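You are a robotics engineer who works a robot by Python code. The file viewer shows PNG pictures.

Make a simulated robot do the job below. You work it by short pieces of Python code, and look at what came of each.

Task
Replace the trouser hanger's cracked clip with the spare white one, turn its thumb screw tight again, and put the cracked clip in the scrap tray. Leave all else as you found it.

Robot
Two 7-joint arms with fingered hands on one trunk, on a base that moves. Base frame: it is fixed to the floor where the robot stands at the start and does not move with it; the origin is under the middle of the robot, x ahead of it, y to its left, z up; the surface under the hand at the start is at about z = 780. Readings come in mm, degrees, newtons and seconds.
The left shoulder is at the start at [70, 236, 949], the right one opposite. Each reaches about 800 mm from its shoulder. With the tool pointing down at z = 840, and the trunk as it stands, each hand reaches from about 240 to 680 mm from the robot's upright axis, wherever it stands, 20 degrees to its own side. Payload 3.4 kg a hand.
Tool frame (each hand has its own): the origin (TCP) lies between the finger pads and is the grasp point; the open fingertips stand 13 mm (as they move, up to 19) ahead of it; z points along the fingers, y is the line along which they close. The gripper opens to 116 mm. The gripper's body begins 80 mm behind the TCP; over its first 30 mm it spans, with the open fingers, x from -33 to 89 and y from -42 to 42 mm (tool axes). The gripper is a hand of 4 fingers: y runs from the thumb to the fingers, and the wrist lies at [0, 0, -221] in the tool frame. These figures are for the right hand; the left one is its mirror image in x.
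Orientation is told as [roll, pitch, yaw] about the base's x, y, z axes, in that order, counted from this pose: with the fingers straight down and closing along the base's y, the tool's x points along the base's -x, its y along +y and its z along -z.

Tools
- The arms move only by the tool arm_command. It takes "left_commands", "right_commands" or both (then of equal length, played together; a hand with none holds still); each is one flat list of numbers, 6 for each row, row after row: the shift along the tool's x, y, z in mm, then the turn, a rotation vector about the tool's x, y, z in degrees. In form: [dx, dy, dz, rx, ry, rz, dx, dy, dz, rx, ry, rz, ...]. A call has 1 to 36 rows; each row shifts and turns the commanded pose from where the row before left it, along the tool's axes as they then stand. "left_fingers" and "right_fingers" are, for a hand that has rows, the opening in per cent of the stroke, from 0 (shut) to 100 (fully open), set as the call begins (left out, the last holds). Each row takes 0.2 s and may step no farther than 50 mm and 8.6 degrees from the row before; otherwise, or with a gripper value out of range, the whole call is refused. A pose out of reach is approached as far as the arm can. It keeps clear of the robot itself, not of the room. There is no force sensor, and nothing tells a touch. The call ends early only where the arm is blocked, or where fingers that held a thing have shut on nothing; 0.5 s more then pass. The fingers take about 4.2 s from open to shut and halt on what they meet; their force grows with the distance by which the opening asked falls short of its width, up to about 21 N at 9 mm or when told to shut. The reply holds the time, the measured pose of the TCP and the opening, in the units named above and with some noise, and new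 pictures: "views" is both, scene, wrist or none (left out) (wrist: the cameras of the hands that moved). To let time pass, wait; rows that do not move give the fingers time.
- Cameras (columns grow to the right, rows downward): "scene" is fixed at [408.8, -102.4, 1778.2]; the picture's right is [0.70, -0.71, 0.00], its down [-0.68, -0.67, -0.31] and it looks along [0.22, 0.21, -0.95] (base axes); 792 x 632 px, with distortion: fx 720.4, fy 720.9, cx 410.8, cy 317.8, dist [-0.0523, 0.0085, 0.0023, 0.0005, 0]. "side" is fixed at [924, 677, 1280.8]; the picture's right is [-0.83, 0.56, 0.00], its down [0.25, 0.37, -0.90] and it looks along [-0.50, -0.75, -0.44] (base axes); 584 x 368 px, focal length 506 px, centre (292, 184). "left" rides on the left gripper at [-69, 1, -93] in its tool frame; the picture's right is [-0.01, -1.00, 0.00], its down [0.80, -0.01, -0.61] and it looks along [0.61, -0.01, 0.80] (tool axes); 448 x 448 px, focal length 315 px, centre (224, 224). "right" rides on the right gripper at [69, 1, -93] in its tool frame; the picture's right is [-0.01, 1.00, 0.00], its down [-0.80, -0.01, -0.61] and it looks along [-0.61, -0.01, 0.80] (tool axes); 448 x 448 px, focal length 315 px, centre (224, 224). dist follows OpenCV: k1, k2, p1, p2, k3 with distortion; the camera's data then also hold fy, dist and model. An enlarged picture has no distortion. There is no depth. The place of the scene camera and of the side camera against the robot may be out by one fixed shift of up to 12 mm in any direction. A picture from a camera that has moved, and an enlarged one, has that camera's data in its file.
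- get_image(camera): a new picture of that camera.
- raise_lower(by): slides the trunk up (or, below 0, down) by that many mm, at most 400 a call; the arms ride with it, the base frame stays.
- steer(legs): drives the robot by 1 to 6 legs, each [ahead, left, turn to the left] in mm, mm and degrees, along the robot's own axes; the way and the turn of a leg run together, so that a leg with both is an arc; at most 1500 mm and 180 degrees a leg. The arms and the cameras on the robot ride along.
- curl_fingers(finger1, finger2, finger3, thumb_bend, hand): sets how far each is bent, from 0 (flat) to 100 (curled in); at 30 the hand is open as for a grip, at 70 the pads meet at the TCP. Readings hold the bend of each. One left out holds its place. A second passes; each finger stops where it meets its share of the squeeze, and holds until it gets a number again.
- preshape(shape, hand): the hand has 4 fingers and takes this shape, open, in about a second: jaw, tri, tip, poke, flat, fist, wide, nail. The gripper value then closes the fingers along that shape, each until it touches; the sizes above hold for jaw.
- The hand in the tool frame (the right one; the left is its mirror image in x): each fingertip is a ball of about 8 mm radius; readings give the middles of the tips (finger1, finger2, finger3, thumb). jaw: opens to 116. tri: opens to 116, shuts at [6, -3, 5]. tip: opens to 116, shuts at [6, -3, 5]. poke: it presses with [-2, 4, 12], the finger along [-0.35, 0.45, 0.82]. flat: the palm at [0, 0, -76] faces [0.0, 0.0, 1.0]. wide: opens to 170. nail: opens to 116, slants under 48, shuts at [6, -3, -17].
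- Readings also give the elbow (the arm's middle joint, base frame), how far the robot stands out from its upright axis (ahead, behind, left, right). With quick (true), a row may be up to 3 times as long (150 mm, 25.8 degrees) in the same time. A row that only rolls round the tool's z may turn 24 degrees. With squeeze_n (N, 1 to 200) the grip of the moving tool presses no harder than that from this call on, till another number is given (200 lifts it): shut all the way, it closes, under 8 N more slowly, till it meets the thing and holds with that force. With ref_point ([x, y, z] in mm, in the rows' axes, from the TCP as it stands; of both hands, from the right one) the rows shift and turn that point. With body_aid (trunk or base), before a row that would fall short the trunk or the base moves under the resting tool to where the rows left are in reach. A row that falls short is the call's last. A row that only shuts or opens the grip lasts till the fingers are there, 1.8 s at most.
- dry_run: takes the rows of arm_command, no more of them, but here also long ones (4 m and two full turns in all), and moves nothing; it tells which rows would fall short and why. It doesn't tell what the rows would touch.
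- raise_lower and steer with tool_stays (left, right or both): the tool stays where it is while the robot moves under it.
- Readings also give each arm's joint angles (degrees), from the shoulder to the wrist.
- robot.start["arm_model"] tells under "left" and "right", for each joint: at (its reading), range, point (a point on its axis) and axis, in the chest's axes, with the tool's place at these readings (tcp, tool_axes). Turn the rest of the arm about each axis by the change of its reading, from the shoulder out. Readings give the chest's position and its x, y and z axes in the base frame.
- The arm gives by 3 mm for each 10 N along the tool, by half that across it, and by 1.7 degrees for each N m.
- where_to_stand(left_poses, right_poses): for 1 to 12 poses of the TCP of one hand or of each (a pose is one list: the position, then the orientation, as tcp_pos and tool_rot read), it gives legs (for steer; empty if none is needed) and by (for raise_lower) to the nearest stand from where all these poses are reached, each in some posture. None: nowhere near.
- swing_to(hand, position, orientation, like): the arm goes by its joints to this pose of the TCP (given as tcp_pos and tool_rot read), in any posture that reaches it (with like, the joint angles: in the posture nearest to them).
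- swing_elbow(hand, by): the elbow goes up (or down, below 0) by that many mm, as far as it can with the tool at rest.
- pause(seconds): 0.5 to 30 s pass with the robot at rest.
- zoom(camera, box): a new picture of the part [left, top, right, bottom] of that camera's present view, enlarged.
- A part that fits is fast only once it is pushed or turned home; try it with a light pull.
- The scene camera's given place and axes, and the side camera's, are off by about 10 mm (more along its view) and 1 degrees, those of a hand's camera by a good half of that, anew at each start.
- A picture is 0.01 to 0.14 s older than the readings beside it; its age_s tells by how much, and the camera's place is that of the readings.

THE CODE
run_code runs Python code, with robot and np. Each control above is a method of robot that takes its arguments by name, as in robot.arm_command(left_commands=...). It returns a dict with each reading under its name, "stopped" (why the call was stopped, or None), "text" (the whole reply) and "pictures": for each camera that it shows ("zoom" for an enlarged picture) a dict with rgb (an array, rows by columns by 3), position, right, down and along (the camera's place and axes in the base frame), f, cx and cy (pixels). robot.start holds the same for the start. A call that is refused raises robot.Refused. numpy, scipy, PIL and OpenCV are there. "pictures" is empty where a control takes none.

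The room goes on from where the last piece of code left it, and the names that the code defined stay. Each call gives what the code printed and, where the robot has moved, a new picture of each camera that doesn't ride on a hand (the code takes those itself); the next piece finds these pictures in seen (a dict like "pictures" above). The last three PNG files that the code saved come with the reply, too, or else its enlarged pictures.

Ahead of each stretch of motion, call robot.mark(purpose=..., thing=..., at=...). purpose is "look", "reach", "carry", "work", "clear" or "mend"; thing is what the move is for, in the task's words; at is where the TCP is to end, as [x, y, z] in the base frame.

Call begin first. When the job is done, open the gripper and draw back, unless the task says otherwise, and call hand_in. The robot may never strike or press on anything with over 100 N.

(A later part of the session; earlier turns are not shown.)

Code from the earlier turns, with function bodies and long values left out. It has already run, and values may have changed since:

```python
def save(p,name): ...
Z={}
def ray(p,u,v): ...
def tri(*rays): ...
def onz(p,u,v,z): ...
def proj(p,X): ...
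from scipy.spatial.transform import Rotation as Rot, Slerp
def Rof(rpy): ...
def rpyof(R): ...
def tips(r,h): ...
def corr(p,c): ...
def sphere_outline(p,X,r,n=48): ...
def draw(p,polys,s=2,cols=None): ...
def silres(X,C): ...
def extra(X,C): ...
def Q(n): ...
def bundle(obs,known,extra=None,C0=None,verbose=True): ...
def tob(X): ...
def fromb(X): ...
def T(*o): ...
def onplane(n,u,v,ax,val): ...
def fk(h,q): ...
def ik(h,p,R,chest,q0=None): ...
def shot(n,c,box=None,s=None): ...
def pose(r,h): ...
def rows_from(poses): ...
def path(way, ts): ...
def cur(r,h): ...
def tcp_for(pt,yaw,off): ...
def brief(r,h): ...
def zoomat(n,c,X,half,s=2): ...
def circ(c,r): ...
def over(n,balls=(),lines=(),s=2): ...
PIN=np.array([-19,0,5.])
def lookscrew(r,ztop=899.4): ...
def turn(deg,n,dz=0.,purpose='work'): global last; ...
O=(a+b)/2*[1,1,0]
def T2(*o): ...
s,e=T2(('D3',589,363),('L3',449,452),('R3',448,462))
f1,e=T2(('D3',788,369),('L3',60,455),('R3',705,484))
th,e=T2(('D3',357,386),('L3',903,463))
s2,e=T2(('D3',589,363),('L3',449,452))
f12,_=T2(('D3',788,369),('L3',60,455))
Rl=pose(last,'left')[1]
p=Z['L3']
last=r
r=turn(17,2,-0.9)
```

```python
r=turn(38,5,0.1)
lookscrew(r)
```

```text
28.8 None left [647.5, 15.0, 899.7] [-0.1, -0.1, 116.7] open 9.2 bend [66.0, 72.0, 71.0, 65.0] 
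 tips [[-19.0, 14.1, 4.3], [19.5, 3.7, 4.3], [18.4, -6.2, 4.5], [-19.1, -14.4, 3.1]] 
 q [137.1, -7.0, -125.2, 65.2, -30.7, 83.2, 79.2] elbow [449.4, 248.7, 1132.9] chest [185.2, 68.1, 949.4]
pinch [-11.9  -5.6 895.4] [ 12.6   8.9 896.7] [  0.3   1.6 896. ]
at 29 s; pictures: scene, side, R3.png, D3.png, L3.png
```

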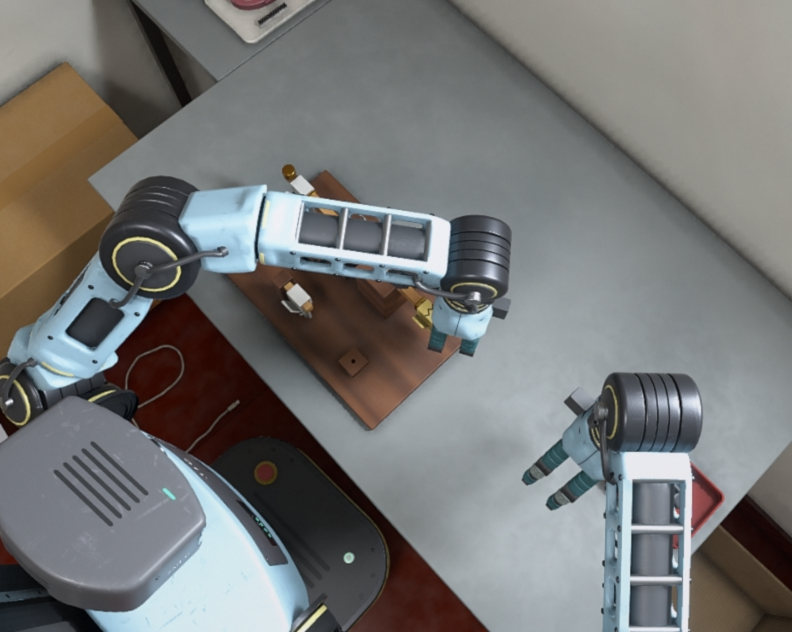

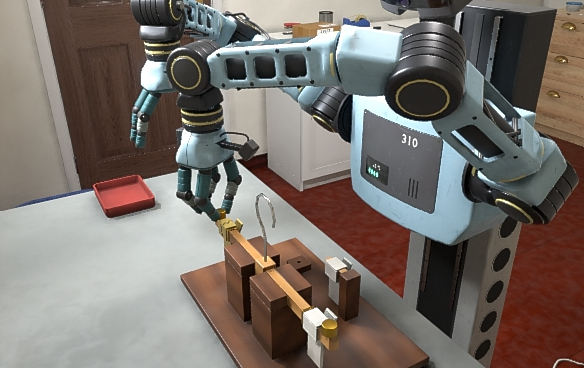

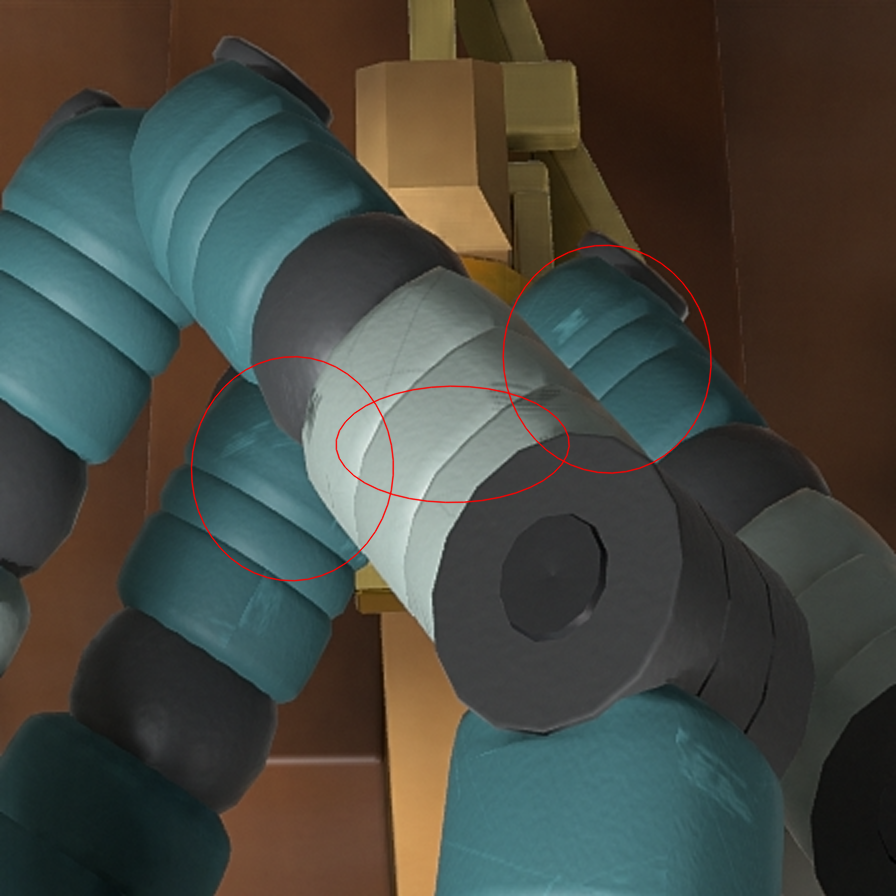

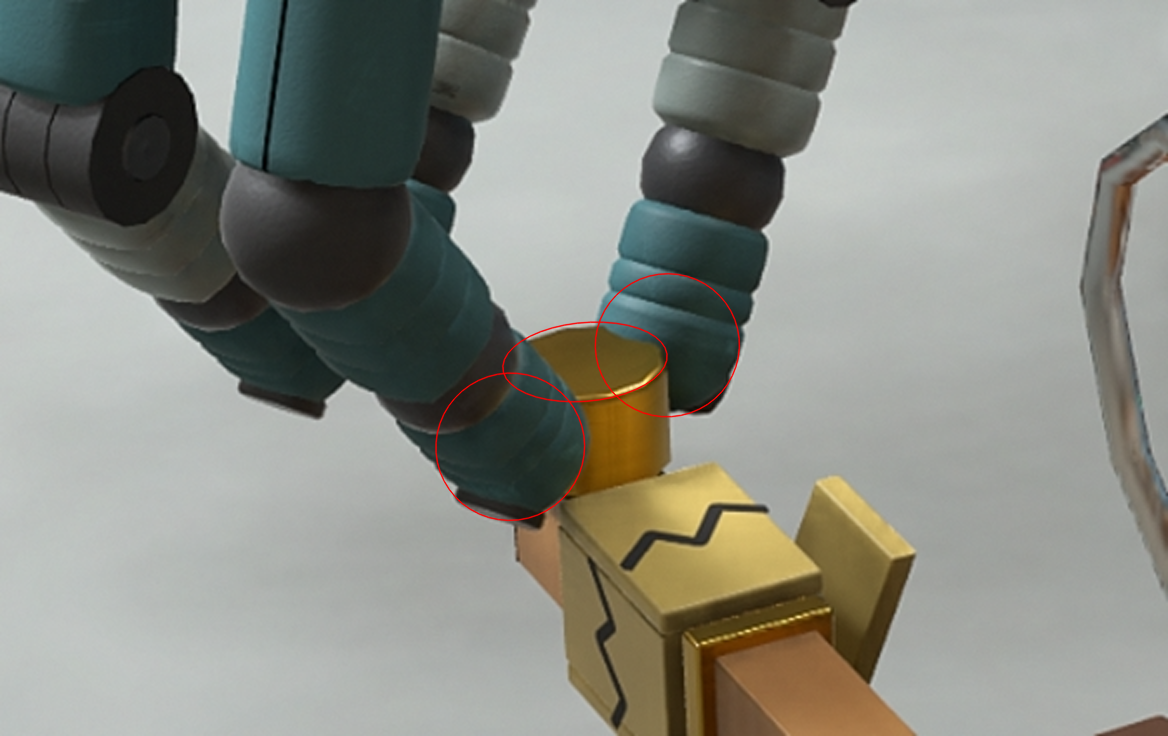

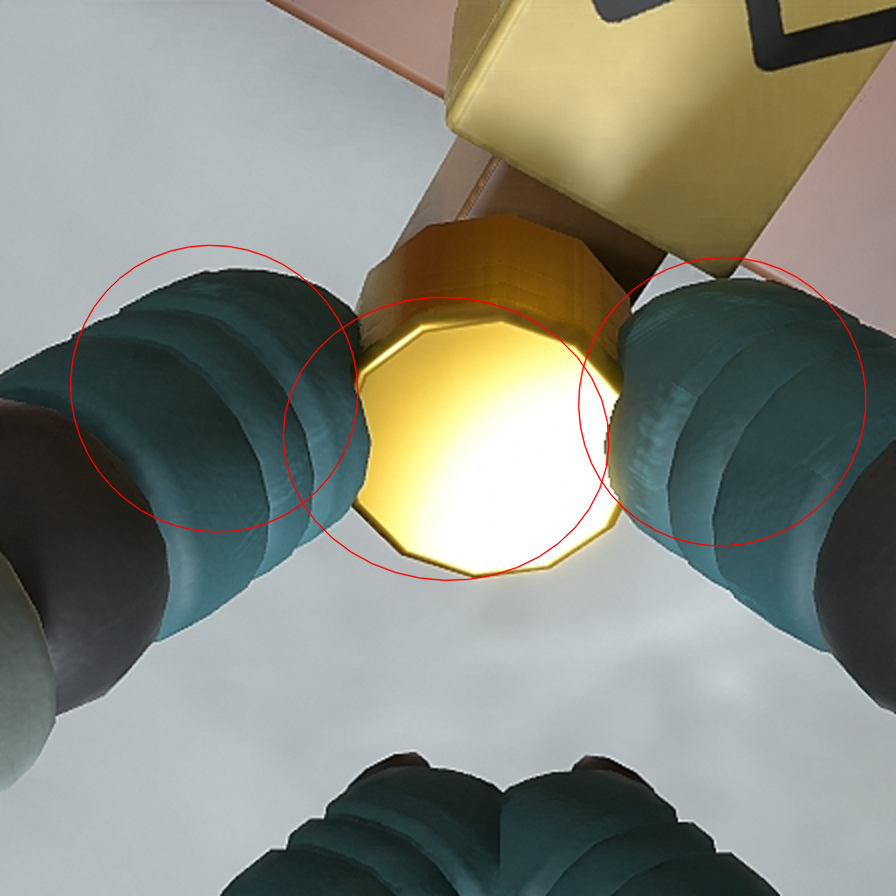

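```python
TAU=4.8
def spose(c,yaw,tau):
    R=Rof([0,0,yaw])@Rot.from_euler('y',tau,degrees=True).as_matrix()
    return np.array(c,float)-R@PIN,R
LS=dict(c=np.array([O[0],O[1],895.8]),yaw=116.5,tau=0.)
def lmove(dyaw=0,dc=(0,0,0),tau=None,n=1,hop=0,early=1.,purpose='work',thing='thumb screw',**kw):
    global last
    tau=LS['tau'] if tau is None else tau;ps=[];st=[]
    for i in range(n+1):
        s=i/n;e=min(1,s/early)
        c=LS['c']+np.array(dc)*e+[0,0,hop*min(1,2.5*np.sin(np.pi*s))]
        st.append((c,LS['yaw']+dyaw*s,LS['tau']+(tau-LS['tau'])*e));ps.append(spose(*st[-1]))
    robot.mark(purpose=purpose,thing=thing,at=[float(x) for x in ps[-1][0]])
    r=robot.arm_command(left_commands=rows_from(ps),**kw);last=r
    LS.update(c=st[-1][0],yaw=st[-1][1],tau=tau);print('aim',ps[-1][0],rpyof(ps[-1][1]));brief(r,'left');return r
turned=53
lmove(left_fingers=27)
lmove(dyaw=-235,dc=(0,0,3.5),tau=TAU,n=12,hop=3,early=.4,quick=True,purpose='reach')
lookscrew(last)
```

```text
aim [647.1  13.5 900.8] [  0.    0.  116.5]
29.9 None left [647.1, 15.1, 899.9] [-0.2, 0.0, 116.7] open 30.8 bend [59.0, 60.0, 60.0, 59.0] 
 tips [[-19.1, 24.1, 4.4], [19.3, 22.7, 4.6], [18.7, -22.5, 5.1], [-18.8, -24.3, 5.5]] 
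 q [137.2, -6.9, -125.2, 65.4, -30.7, 83.1, 79.2] elbow [447.8, 251.2, 1134.0] chest [185.3, 68.2, 949.4]
aim [647.5  46.7 905.9] [   0.     4.8 -118.5]
32.9 None left [648.9, 47.9, 905.0] [0.2, 5.0, -118.4] open 31.0 bend [59.0, 59.0, 59.0, 59.0] 
 tips [[-19.1, 24.1, 4.4], [19.8, 23.9, 5.7], [18.7, -22.5, 5.1], [-19.2, -23.1, 5.4]] 
 q [116.9, 5.0, -92.5, 71.5, -68.5, 101.0, -141.3] elbow [497.6, 301.2, 1070.9] chest [185.5, 68.3, 949.6]
pinch [ 23.2  -9.1 899. ] [-19.6  10.8 897.9] [  1.8   0.9 898.5]
at 33 s; pictures: scene, side, R3.png, D3.png, L3.png
```

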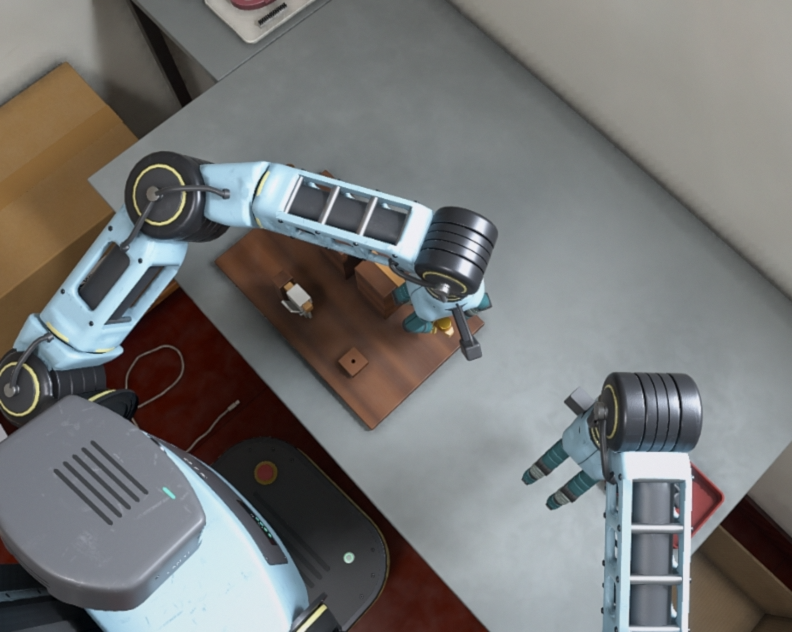

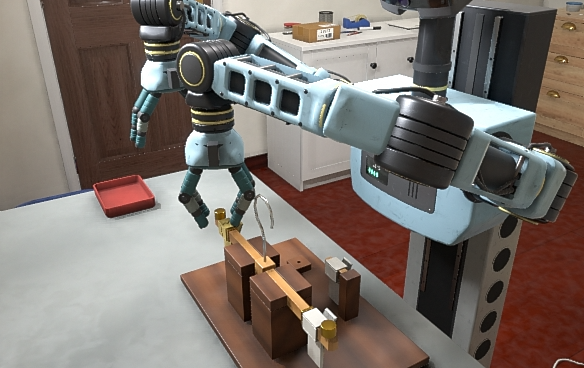

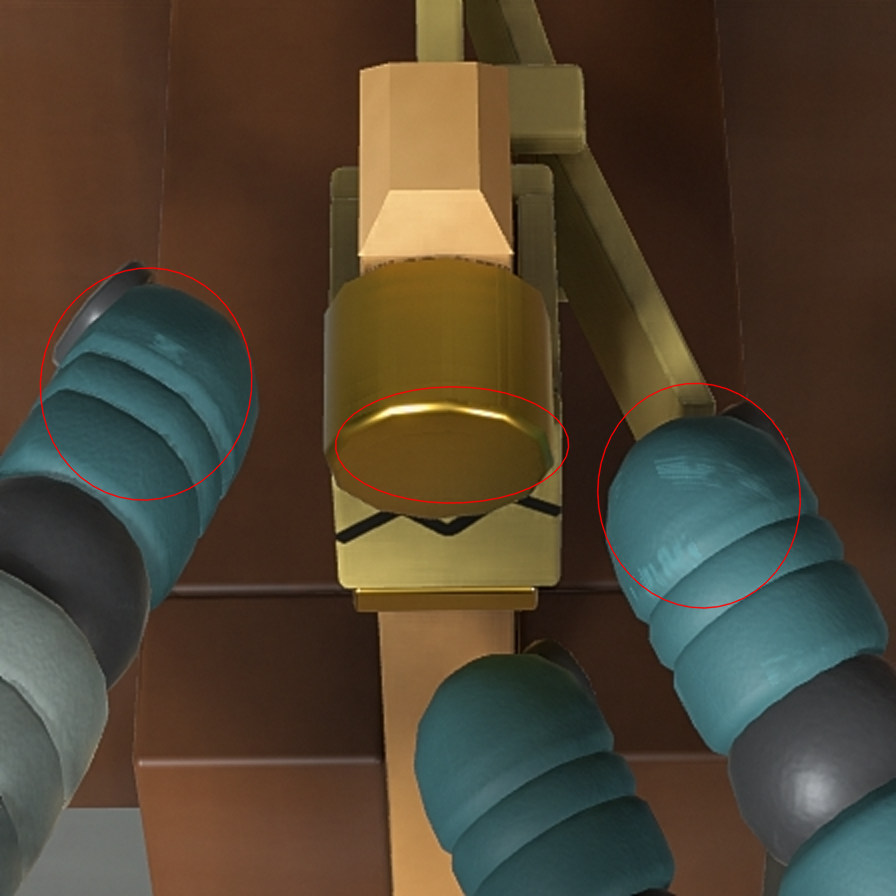

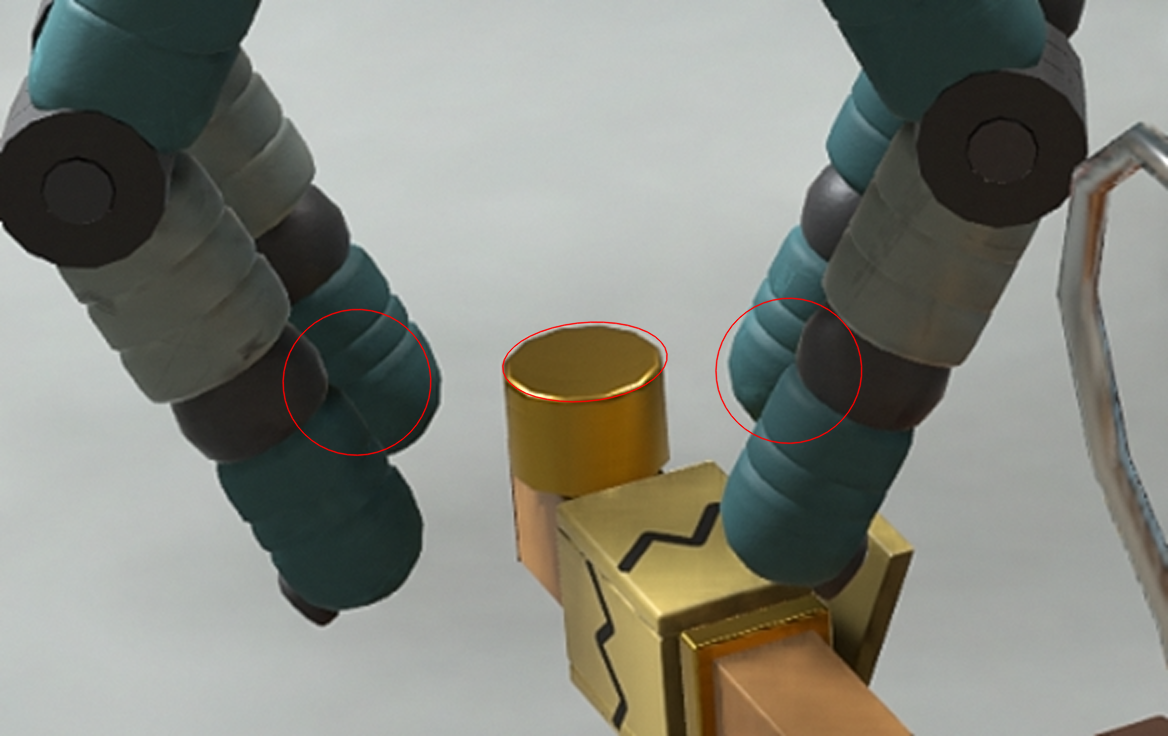

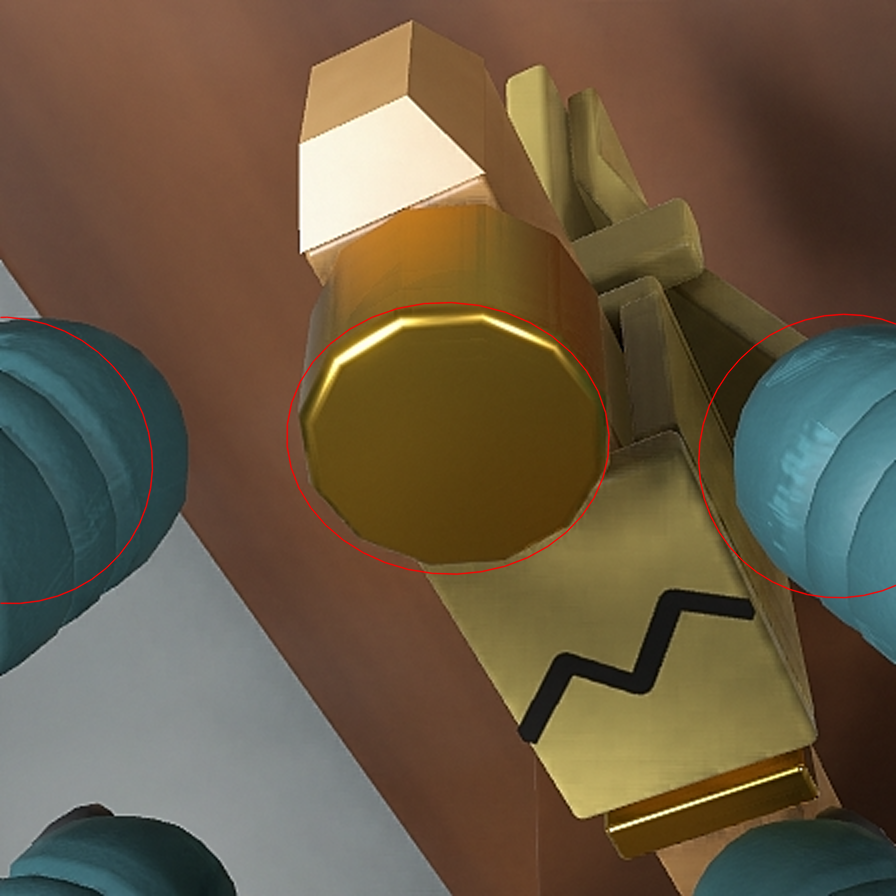

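```python
s,e=T2(('D3',583,364),('L3',455,435),('R3',438,461));print(s,e)
f1,e=T2(('D3',368,382),('L3',40,463),('R3',153,401));print(f1,e)
th,e=T2(('D3',801,366),('L3',883,467),('R3',708,528));print(th,e)
Ry=Rof([0,0,LS['yaw']])
print((f1-s)@Ry,(th-s)@Ry)
for cs in(('D3','L3'),('D3','R3'),('L3','R3')):
    dd={'D3':[(583,364),(368,382),(801,366)],'L3':[(455,435),(40,463),(883,467)],'R3':[(438,461),(153,401),(708,528)]}
    X=[T2(*[(c,*dd[c][i]) for c in cs])[0] for i in range(3)]
    print(cs,((X[1]+X[2])/2-X[0])@Ry)
print('clip',T2(('D3',662,620),('L3',577,820),('R3',338,587)),T2(('D3',559,503),('L3',417,563)),T2(('D3',713,462),('L3',676,430)))
```

```text
[639.   30.6 899.5] [0.2 1.1 1.1]
[660.3  21.1 899.4] [0.1 0.7 0.7]
[618.6  43.9 899.1] [0.4 1.  0.9]
[ 1.8 23.3  0.2] [  1.9 -24.2   0.4]
('D3', 'L3') [ 2.1 -0.4  0.1]
('D3', 'R3') [ 1.4 -0.4  0.4]
('L3', 'R3') [ 2.  -0.5  0.5]
clip (array([650. ,  70. , 890.2]), array([0.3, 1.1, 1.3])) (array([648.1,  42.5, 890.3]), array([0.3, 0.3])) (array([629.2,  41.9, 889.1]), array([0.2, 0.2]))
at 33 s; pictures: none, as the robot has not moved
```

```python
O=np.array([639.1,30.5,0])
lmove(dc=Ry@[-1.7,0.4,0],purpose='reach')
lmove(left_fingers=0)
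lookscrew(last)
```

```text
aim [647.   45.1 905.9] [   0.     4.8 -118.5]
33.5 None left [646.9, 45.9, 906.0] [0.2, 5.0, -118.4] open 31.0 bend [59.0, 59.0, 59.0, 59.0] 
 tips [[-19.1, 24.1, 4.4], [19.8, 23.9, 5.7], [18.7, -22.5, 5.1], [-19.2, -23.1, 5.4]] 
 q [116.9, 4.7, -92.5, 71.4, -68.5, 100.9, -141.0] elbow [497.8, 297.8, 1071.7] chest [185.4, 68.3, 949.6]
aim [647.   45.1 905.9] [   0.     4.8 -118.5]
35.4 None left [647.2, 46.1, 905.8] [0.2, 4.9, -118.3] open 9.2 bend [66.0, 71.0, 72.0, 66.0] 
 tips [[-19.8, 14.6, 4.4], [19.1, 5.1, 4.5], [18.4, -4.7, 3.6], [-17.9, -13.3, 4.0]] 
 q [116.9, 4.7, -92.5, 71.4, -68.5, 100.9, -141.0] elbow [497.8, 297.8, 1071.7] chest [185.4, 68.4, 949.6]
pinch [ 12.3  -7.6 899.8] [-12.3   5.8 900.2] [  0.   -0.9 900. ]
at 35 s; pictures: scene, side, R3.png, D3.png, L3.png
```

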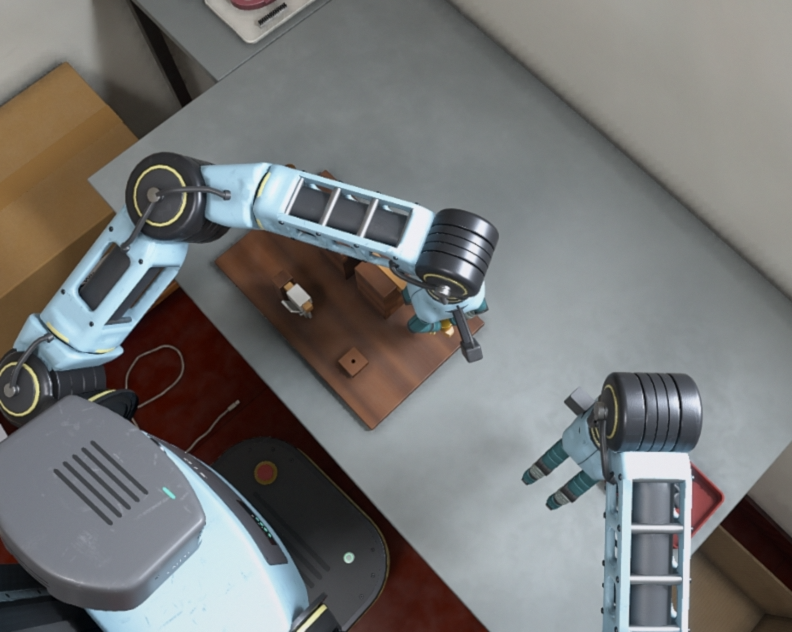

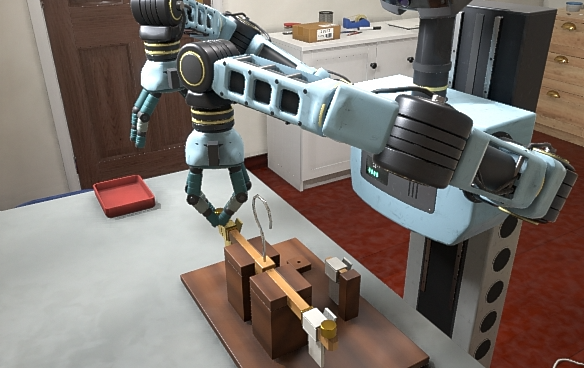

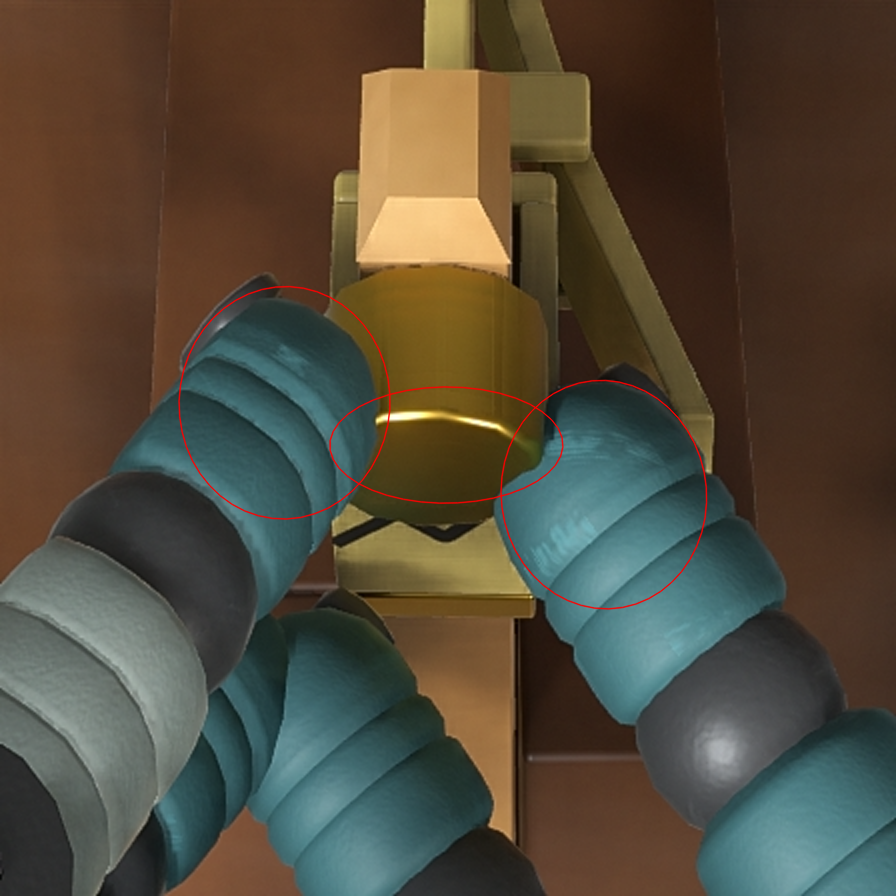

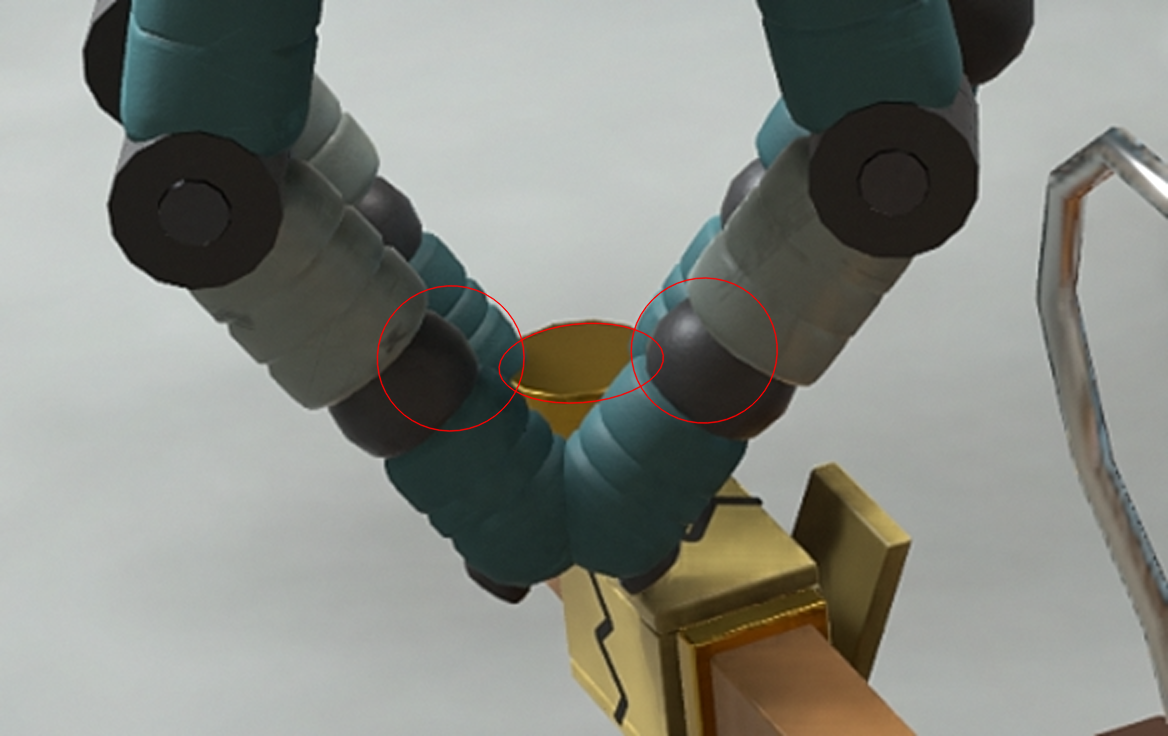

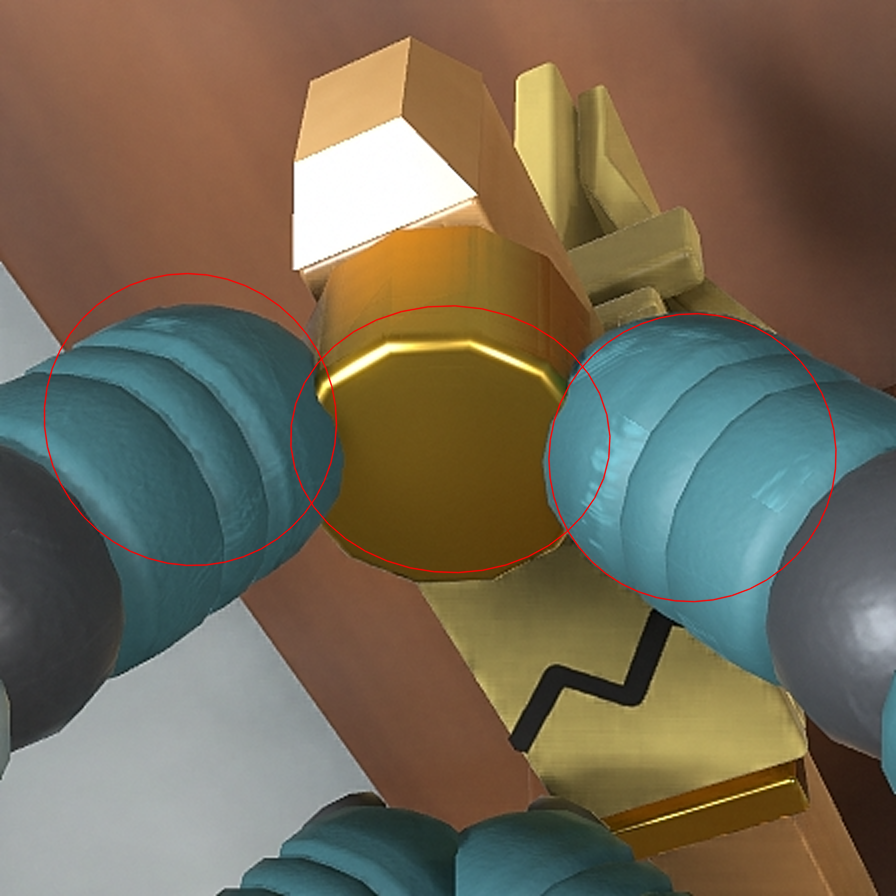

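```python
lmove(dyaw=68,dc=(0,0,-.2),n=8);turned+=68
lookscrew(last)
```

```text
aim [626.4  43.1 905.7] [  0.    4.8 -50.5]
37.6 None left [627.4, 44.7, 906.1] [0.2, 4.6, -50.5] open 9.1 bend [65.0, 71.0, 72.0, 66.0] 
 tips [[-19.8, 14.6, 4.4], [19.1, 5.1, 4.5], [18.4, -4.7, 3.6], [-18.0, -12.7, 3.9]] 
 q [121.1, 4.1, -98.3, 71.1, -57.8, 99.2, -74.2] elbow [489.3, 296.8, 1087.3] chest [185.9, 68.1, 949.4]
pinch [ 11.4   9.2 900.2] [ -9.8  -8.1 900.7] [  0.8   0.6 900.5]
at 38 s; pictures: scene, side, R3.png, D3.png, L3.png
```

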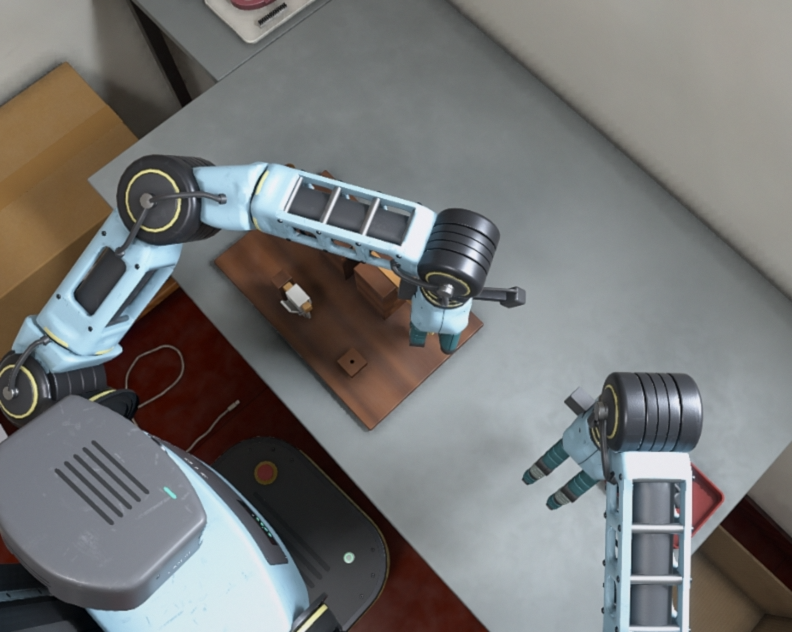

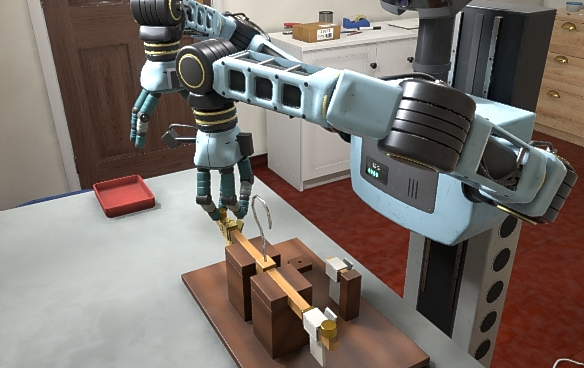

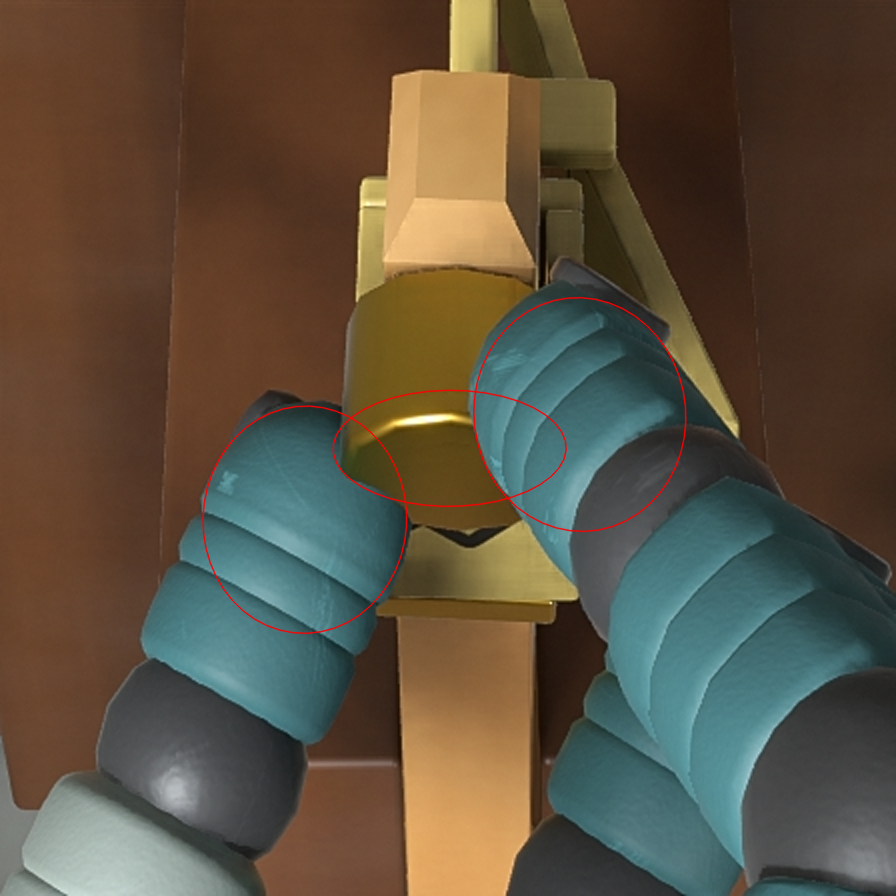

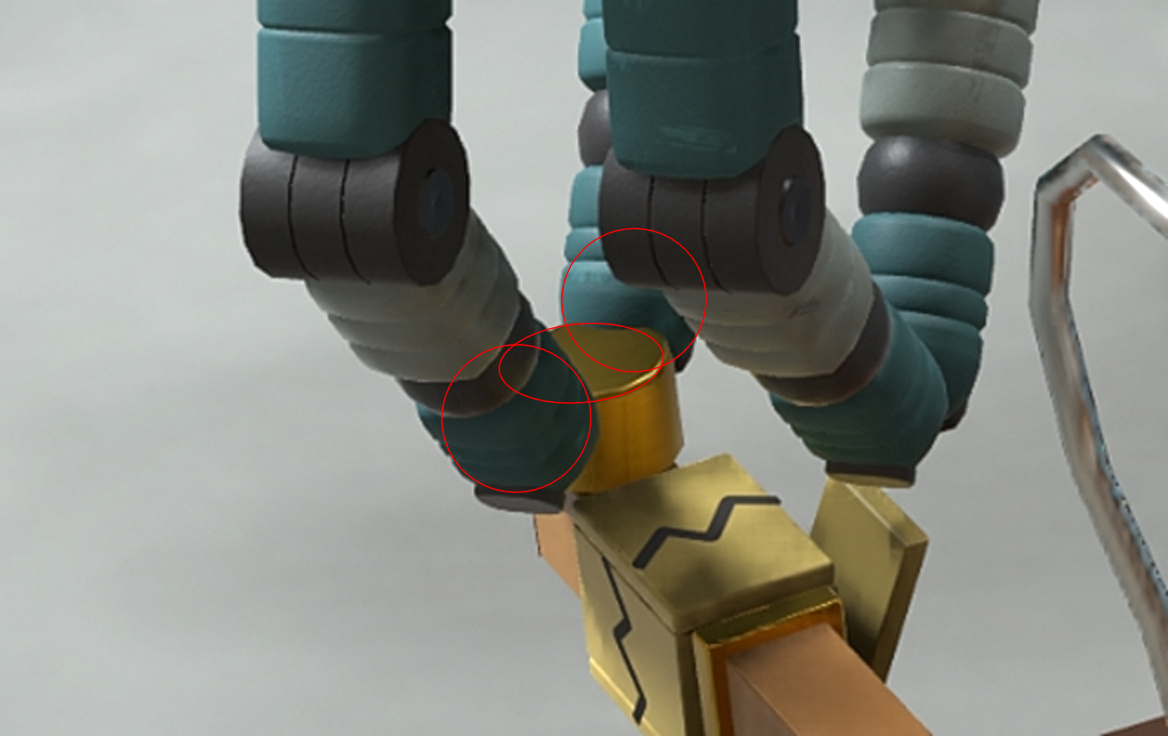

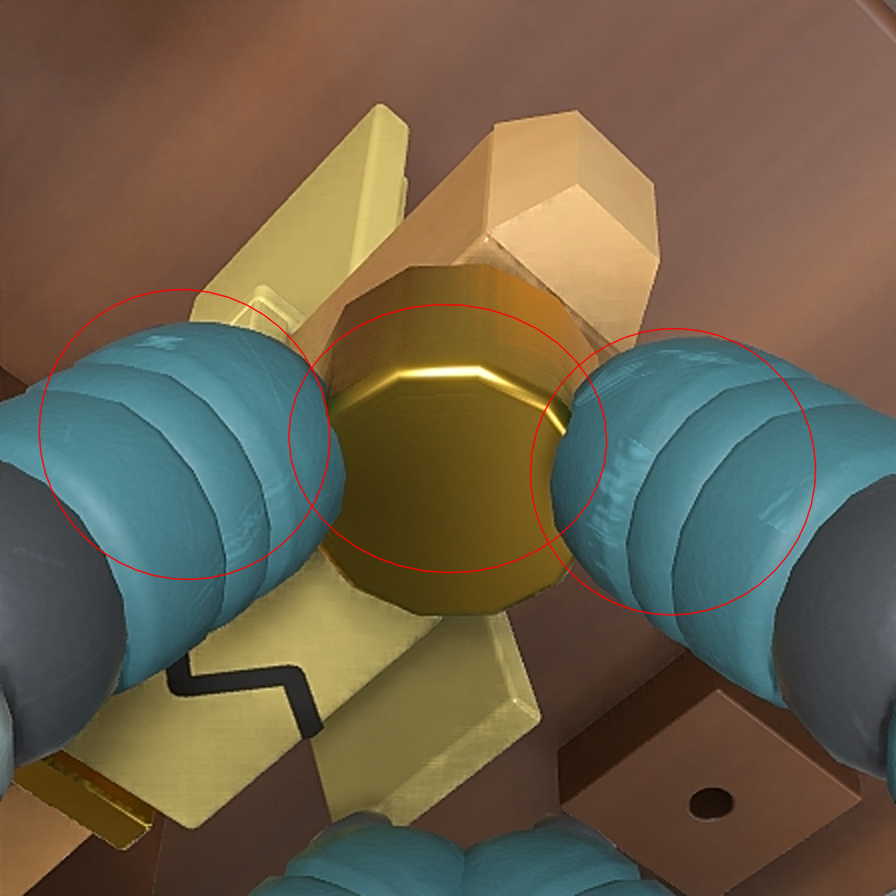

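```python
lmove(left_fingers=22,purpose='mend')
lmove(dc=(0,0,1.3),purpose='mend')
lookscrew(last)
```

```text
aim [626.4  43.1 905.7] [  0.    4.8 -50.5]
38.6 None left [626.5, 46.2, 907.0] [0.1, 4.8, -50.4] open 27.5 bend [61.0, 62.0, 63.0, 60.0] 
 tips [[-18.6, 22.7, 4.8], [19.3, 19.1, 3.9], [18.9, -18.8, 3.9], [-17.8, -22.3, 3.9]] 
 q [121.0, 4.0, -98.4, 70.8, -57.8, 99.4, -74.2] elbow [488.4, 296.4, 1087.9] chest [185.3, 68.3, 949.4]
aim [626.4  43.1 907. ] [  0.    4.8 -50.5]
39.0 None left [626.5, 46.1, 907.0] [0.1, 4.8, -50.4] open 27.2 bend [61.0, 62.0, 62.0, 60.0] 
 tips [[-19.3, 21.3, 5.1], [19.5, 20.7, 3.8], [18.5, -20.0, 4.2], [-19.5, -21.3, 4.8]] 
 q [121.1, 4.0, -98.3, 70.9, -57.8, 99.4, -74.2] elbow [488.4, 296.4, 1087.9] chest [185.4, 68.3, 949.4]
pinch [ 14.9  15.6 900.3] [-16.1 -13.6 900.5] [ -0.6   1.  900.4]
at 39 s; pictures: scene, side, R3.png, D3.png, L3.png
```

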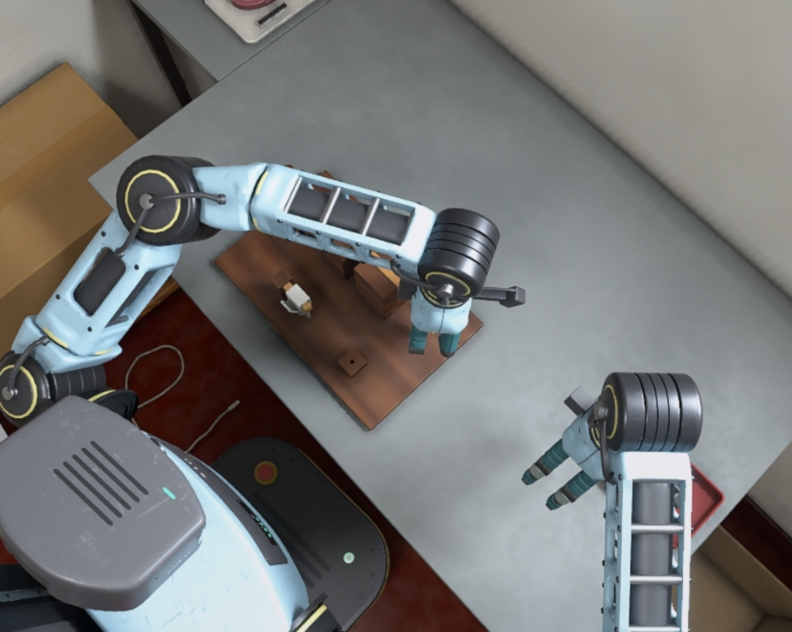

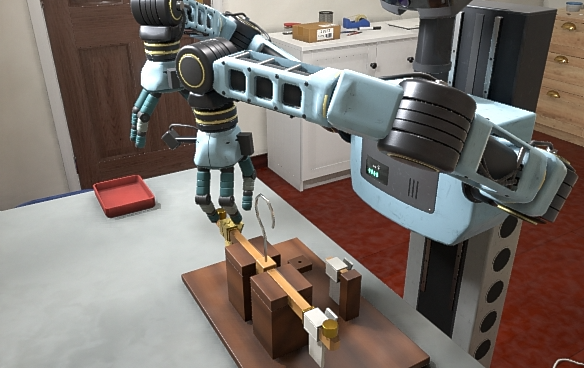

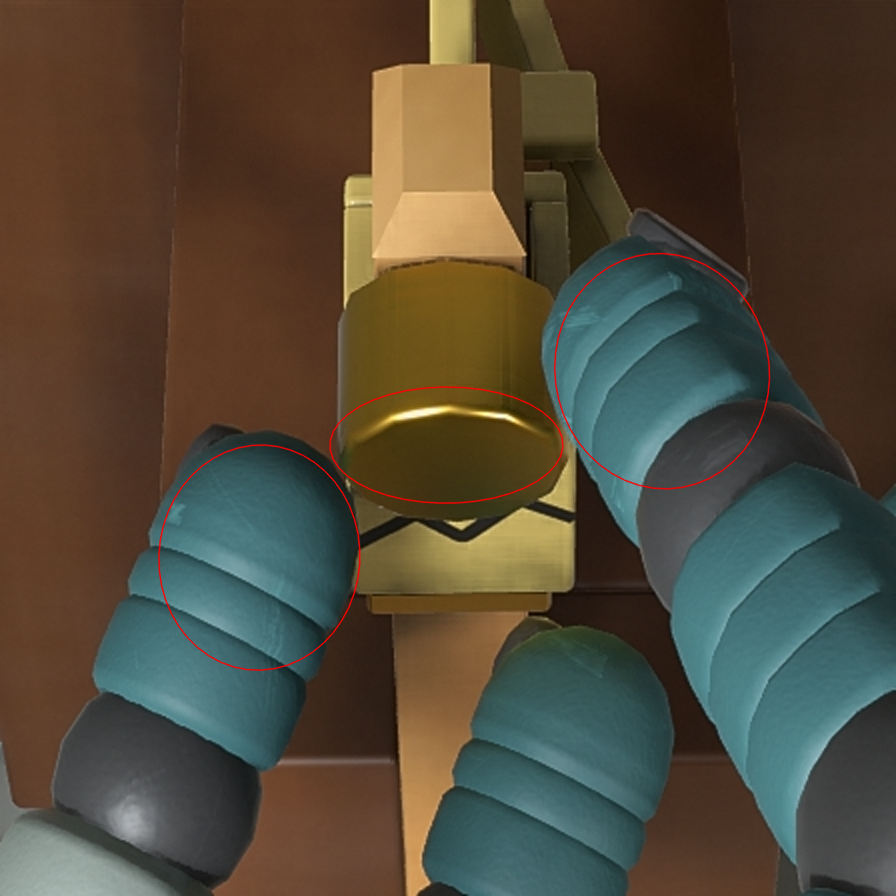

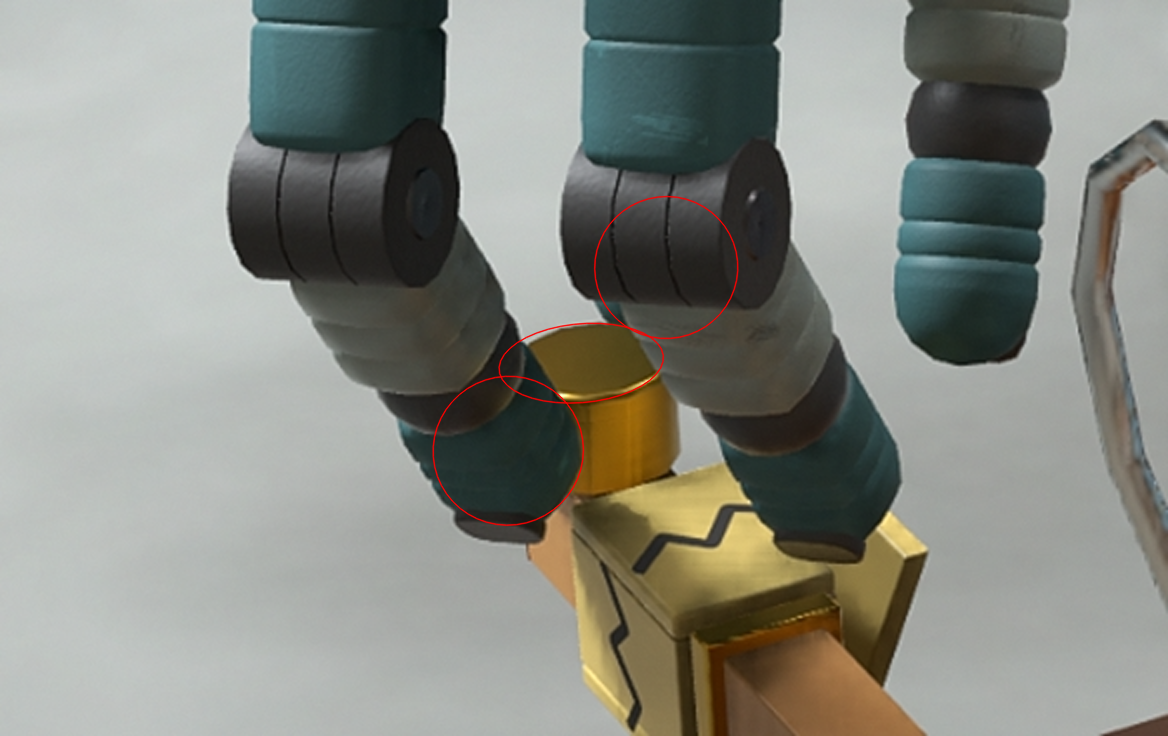

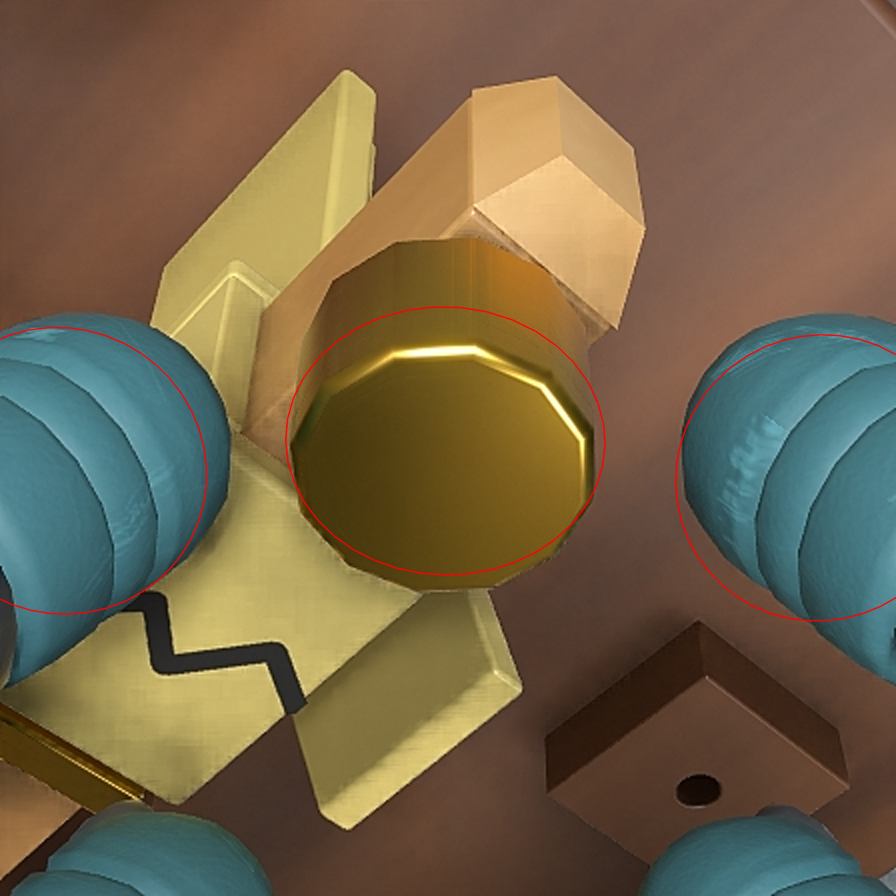

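```python
def rel(dd):
    Ry=Rof([0,0,LS['yaw']])
    for cs in(('D3','L3'),('D3','R3'),('L3','R3'),('D3','L3','R3')):
        out=[]
        for i in(1,2):
            if all(c in dd and dd[c][i] for c in cs):
                out.append((T2(*[(c,*dd[c][i]) for c in cs])[0]-T2(*[(c,*dd[c][0]) for c in cs])[0])@Ry)
        if all(c in dd for c in cs): print(cs,T2(*[(c,*dd[c][0]) for c in cs])[0],out)
rel({'D3':[(598,363),(509,452),None],'L3':[(443,463),(85,456),(829,456)],'R3':[(453,464),(257,545),(648,353)]})
```

```text
('D3', 'L3') [638.   31.6 899.3] [array([-0.8, 20.5, -0.2])]
('D3', 'R3') [638.4  32.6 899.9] [array([-1.1, 20.4,  0.1])]
('L3', 'R3') [638.8  30.9 900.5] [array([-0.6, 20.2, -0. ]), array([ -1.1, -21.4,   0.3])]
('D3', 'L3', 'R3') [638.4  31.8 899.7] [array([-0.8, 20.4, -0. ])]
at 39 s; pictures: none, as the robot has not moved
```

```python
O=np.array([638.3,31.7,0])
Ry=Rof([0,0,LS['yaw']])
lmove(dc=Ry@[0.9,0.5,-1.0],purpose='mend')
lookscrew(last)
```

```text
aim [626.2  44.1 908. ] [  0.    4.8 -50.5]
39.6 None left [626.3, 44.9, 907.6] [0.1, 4.8, -50.4] open 27.2 bend [61.0, 62.0, 62.0, 60.0] 
 tips [[-19.3, 21.3, 5.1], [19.5, 20.7, 3.8], [18.5, -20.0, 4.2], [-19.5, -21.3, 4.8]] 
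 q [121.2, 4.2, -98.2, 70.9, -57.7, 99.7, -74.3] elbow [491.8, 296.5, 1086.2] chest [185.4, 68.3, 949.4]
pinch [ 15.6  13.3 900.9] [-15.3 -16.  901.1] [  0.1  -1.4 901. ]
at 40 s; pictures: scene, side, R3.png, D3.png, L3.png
```

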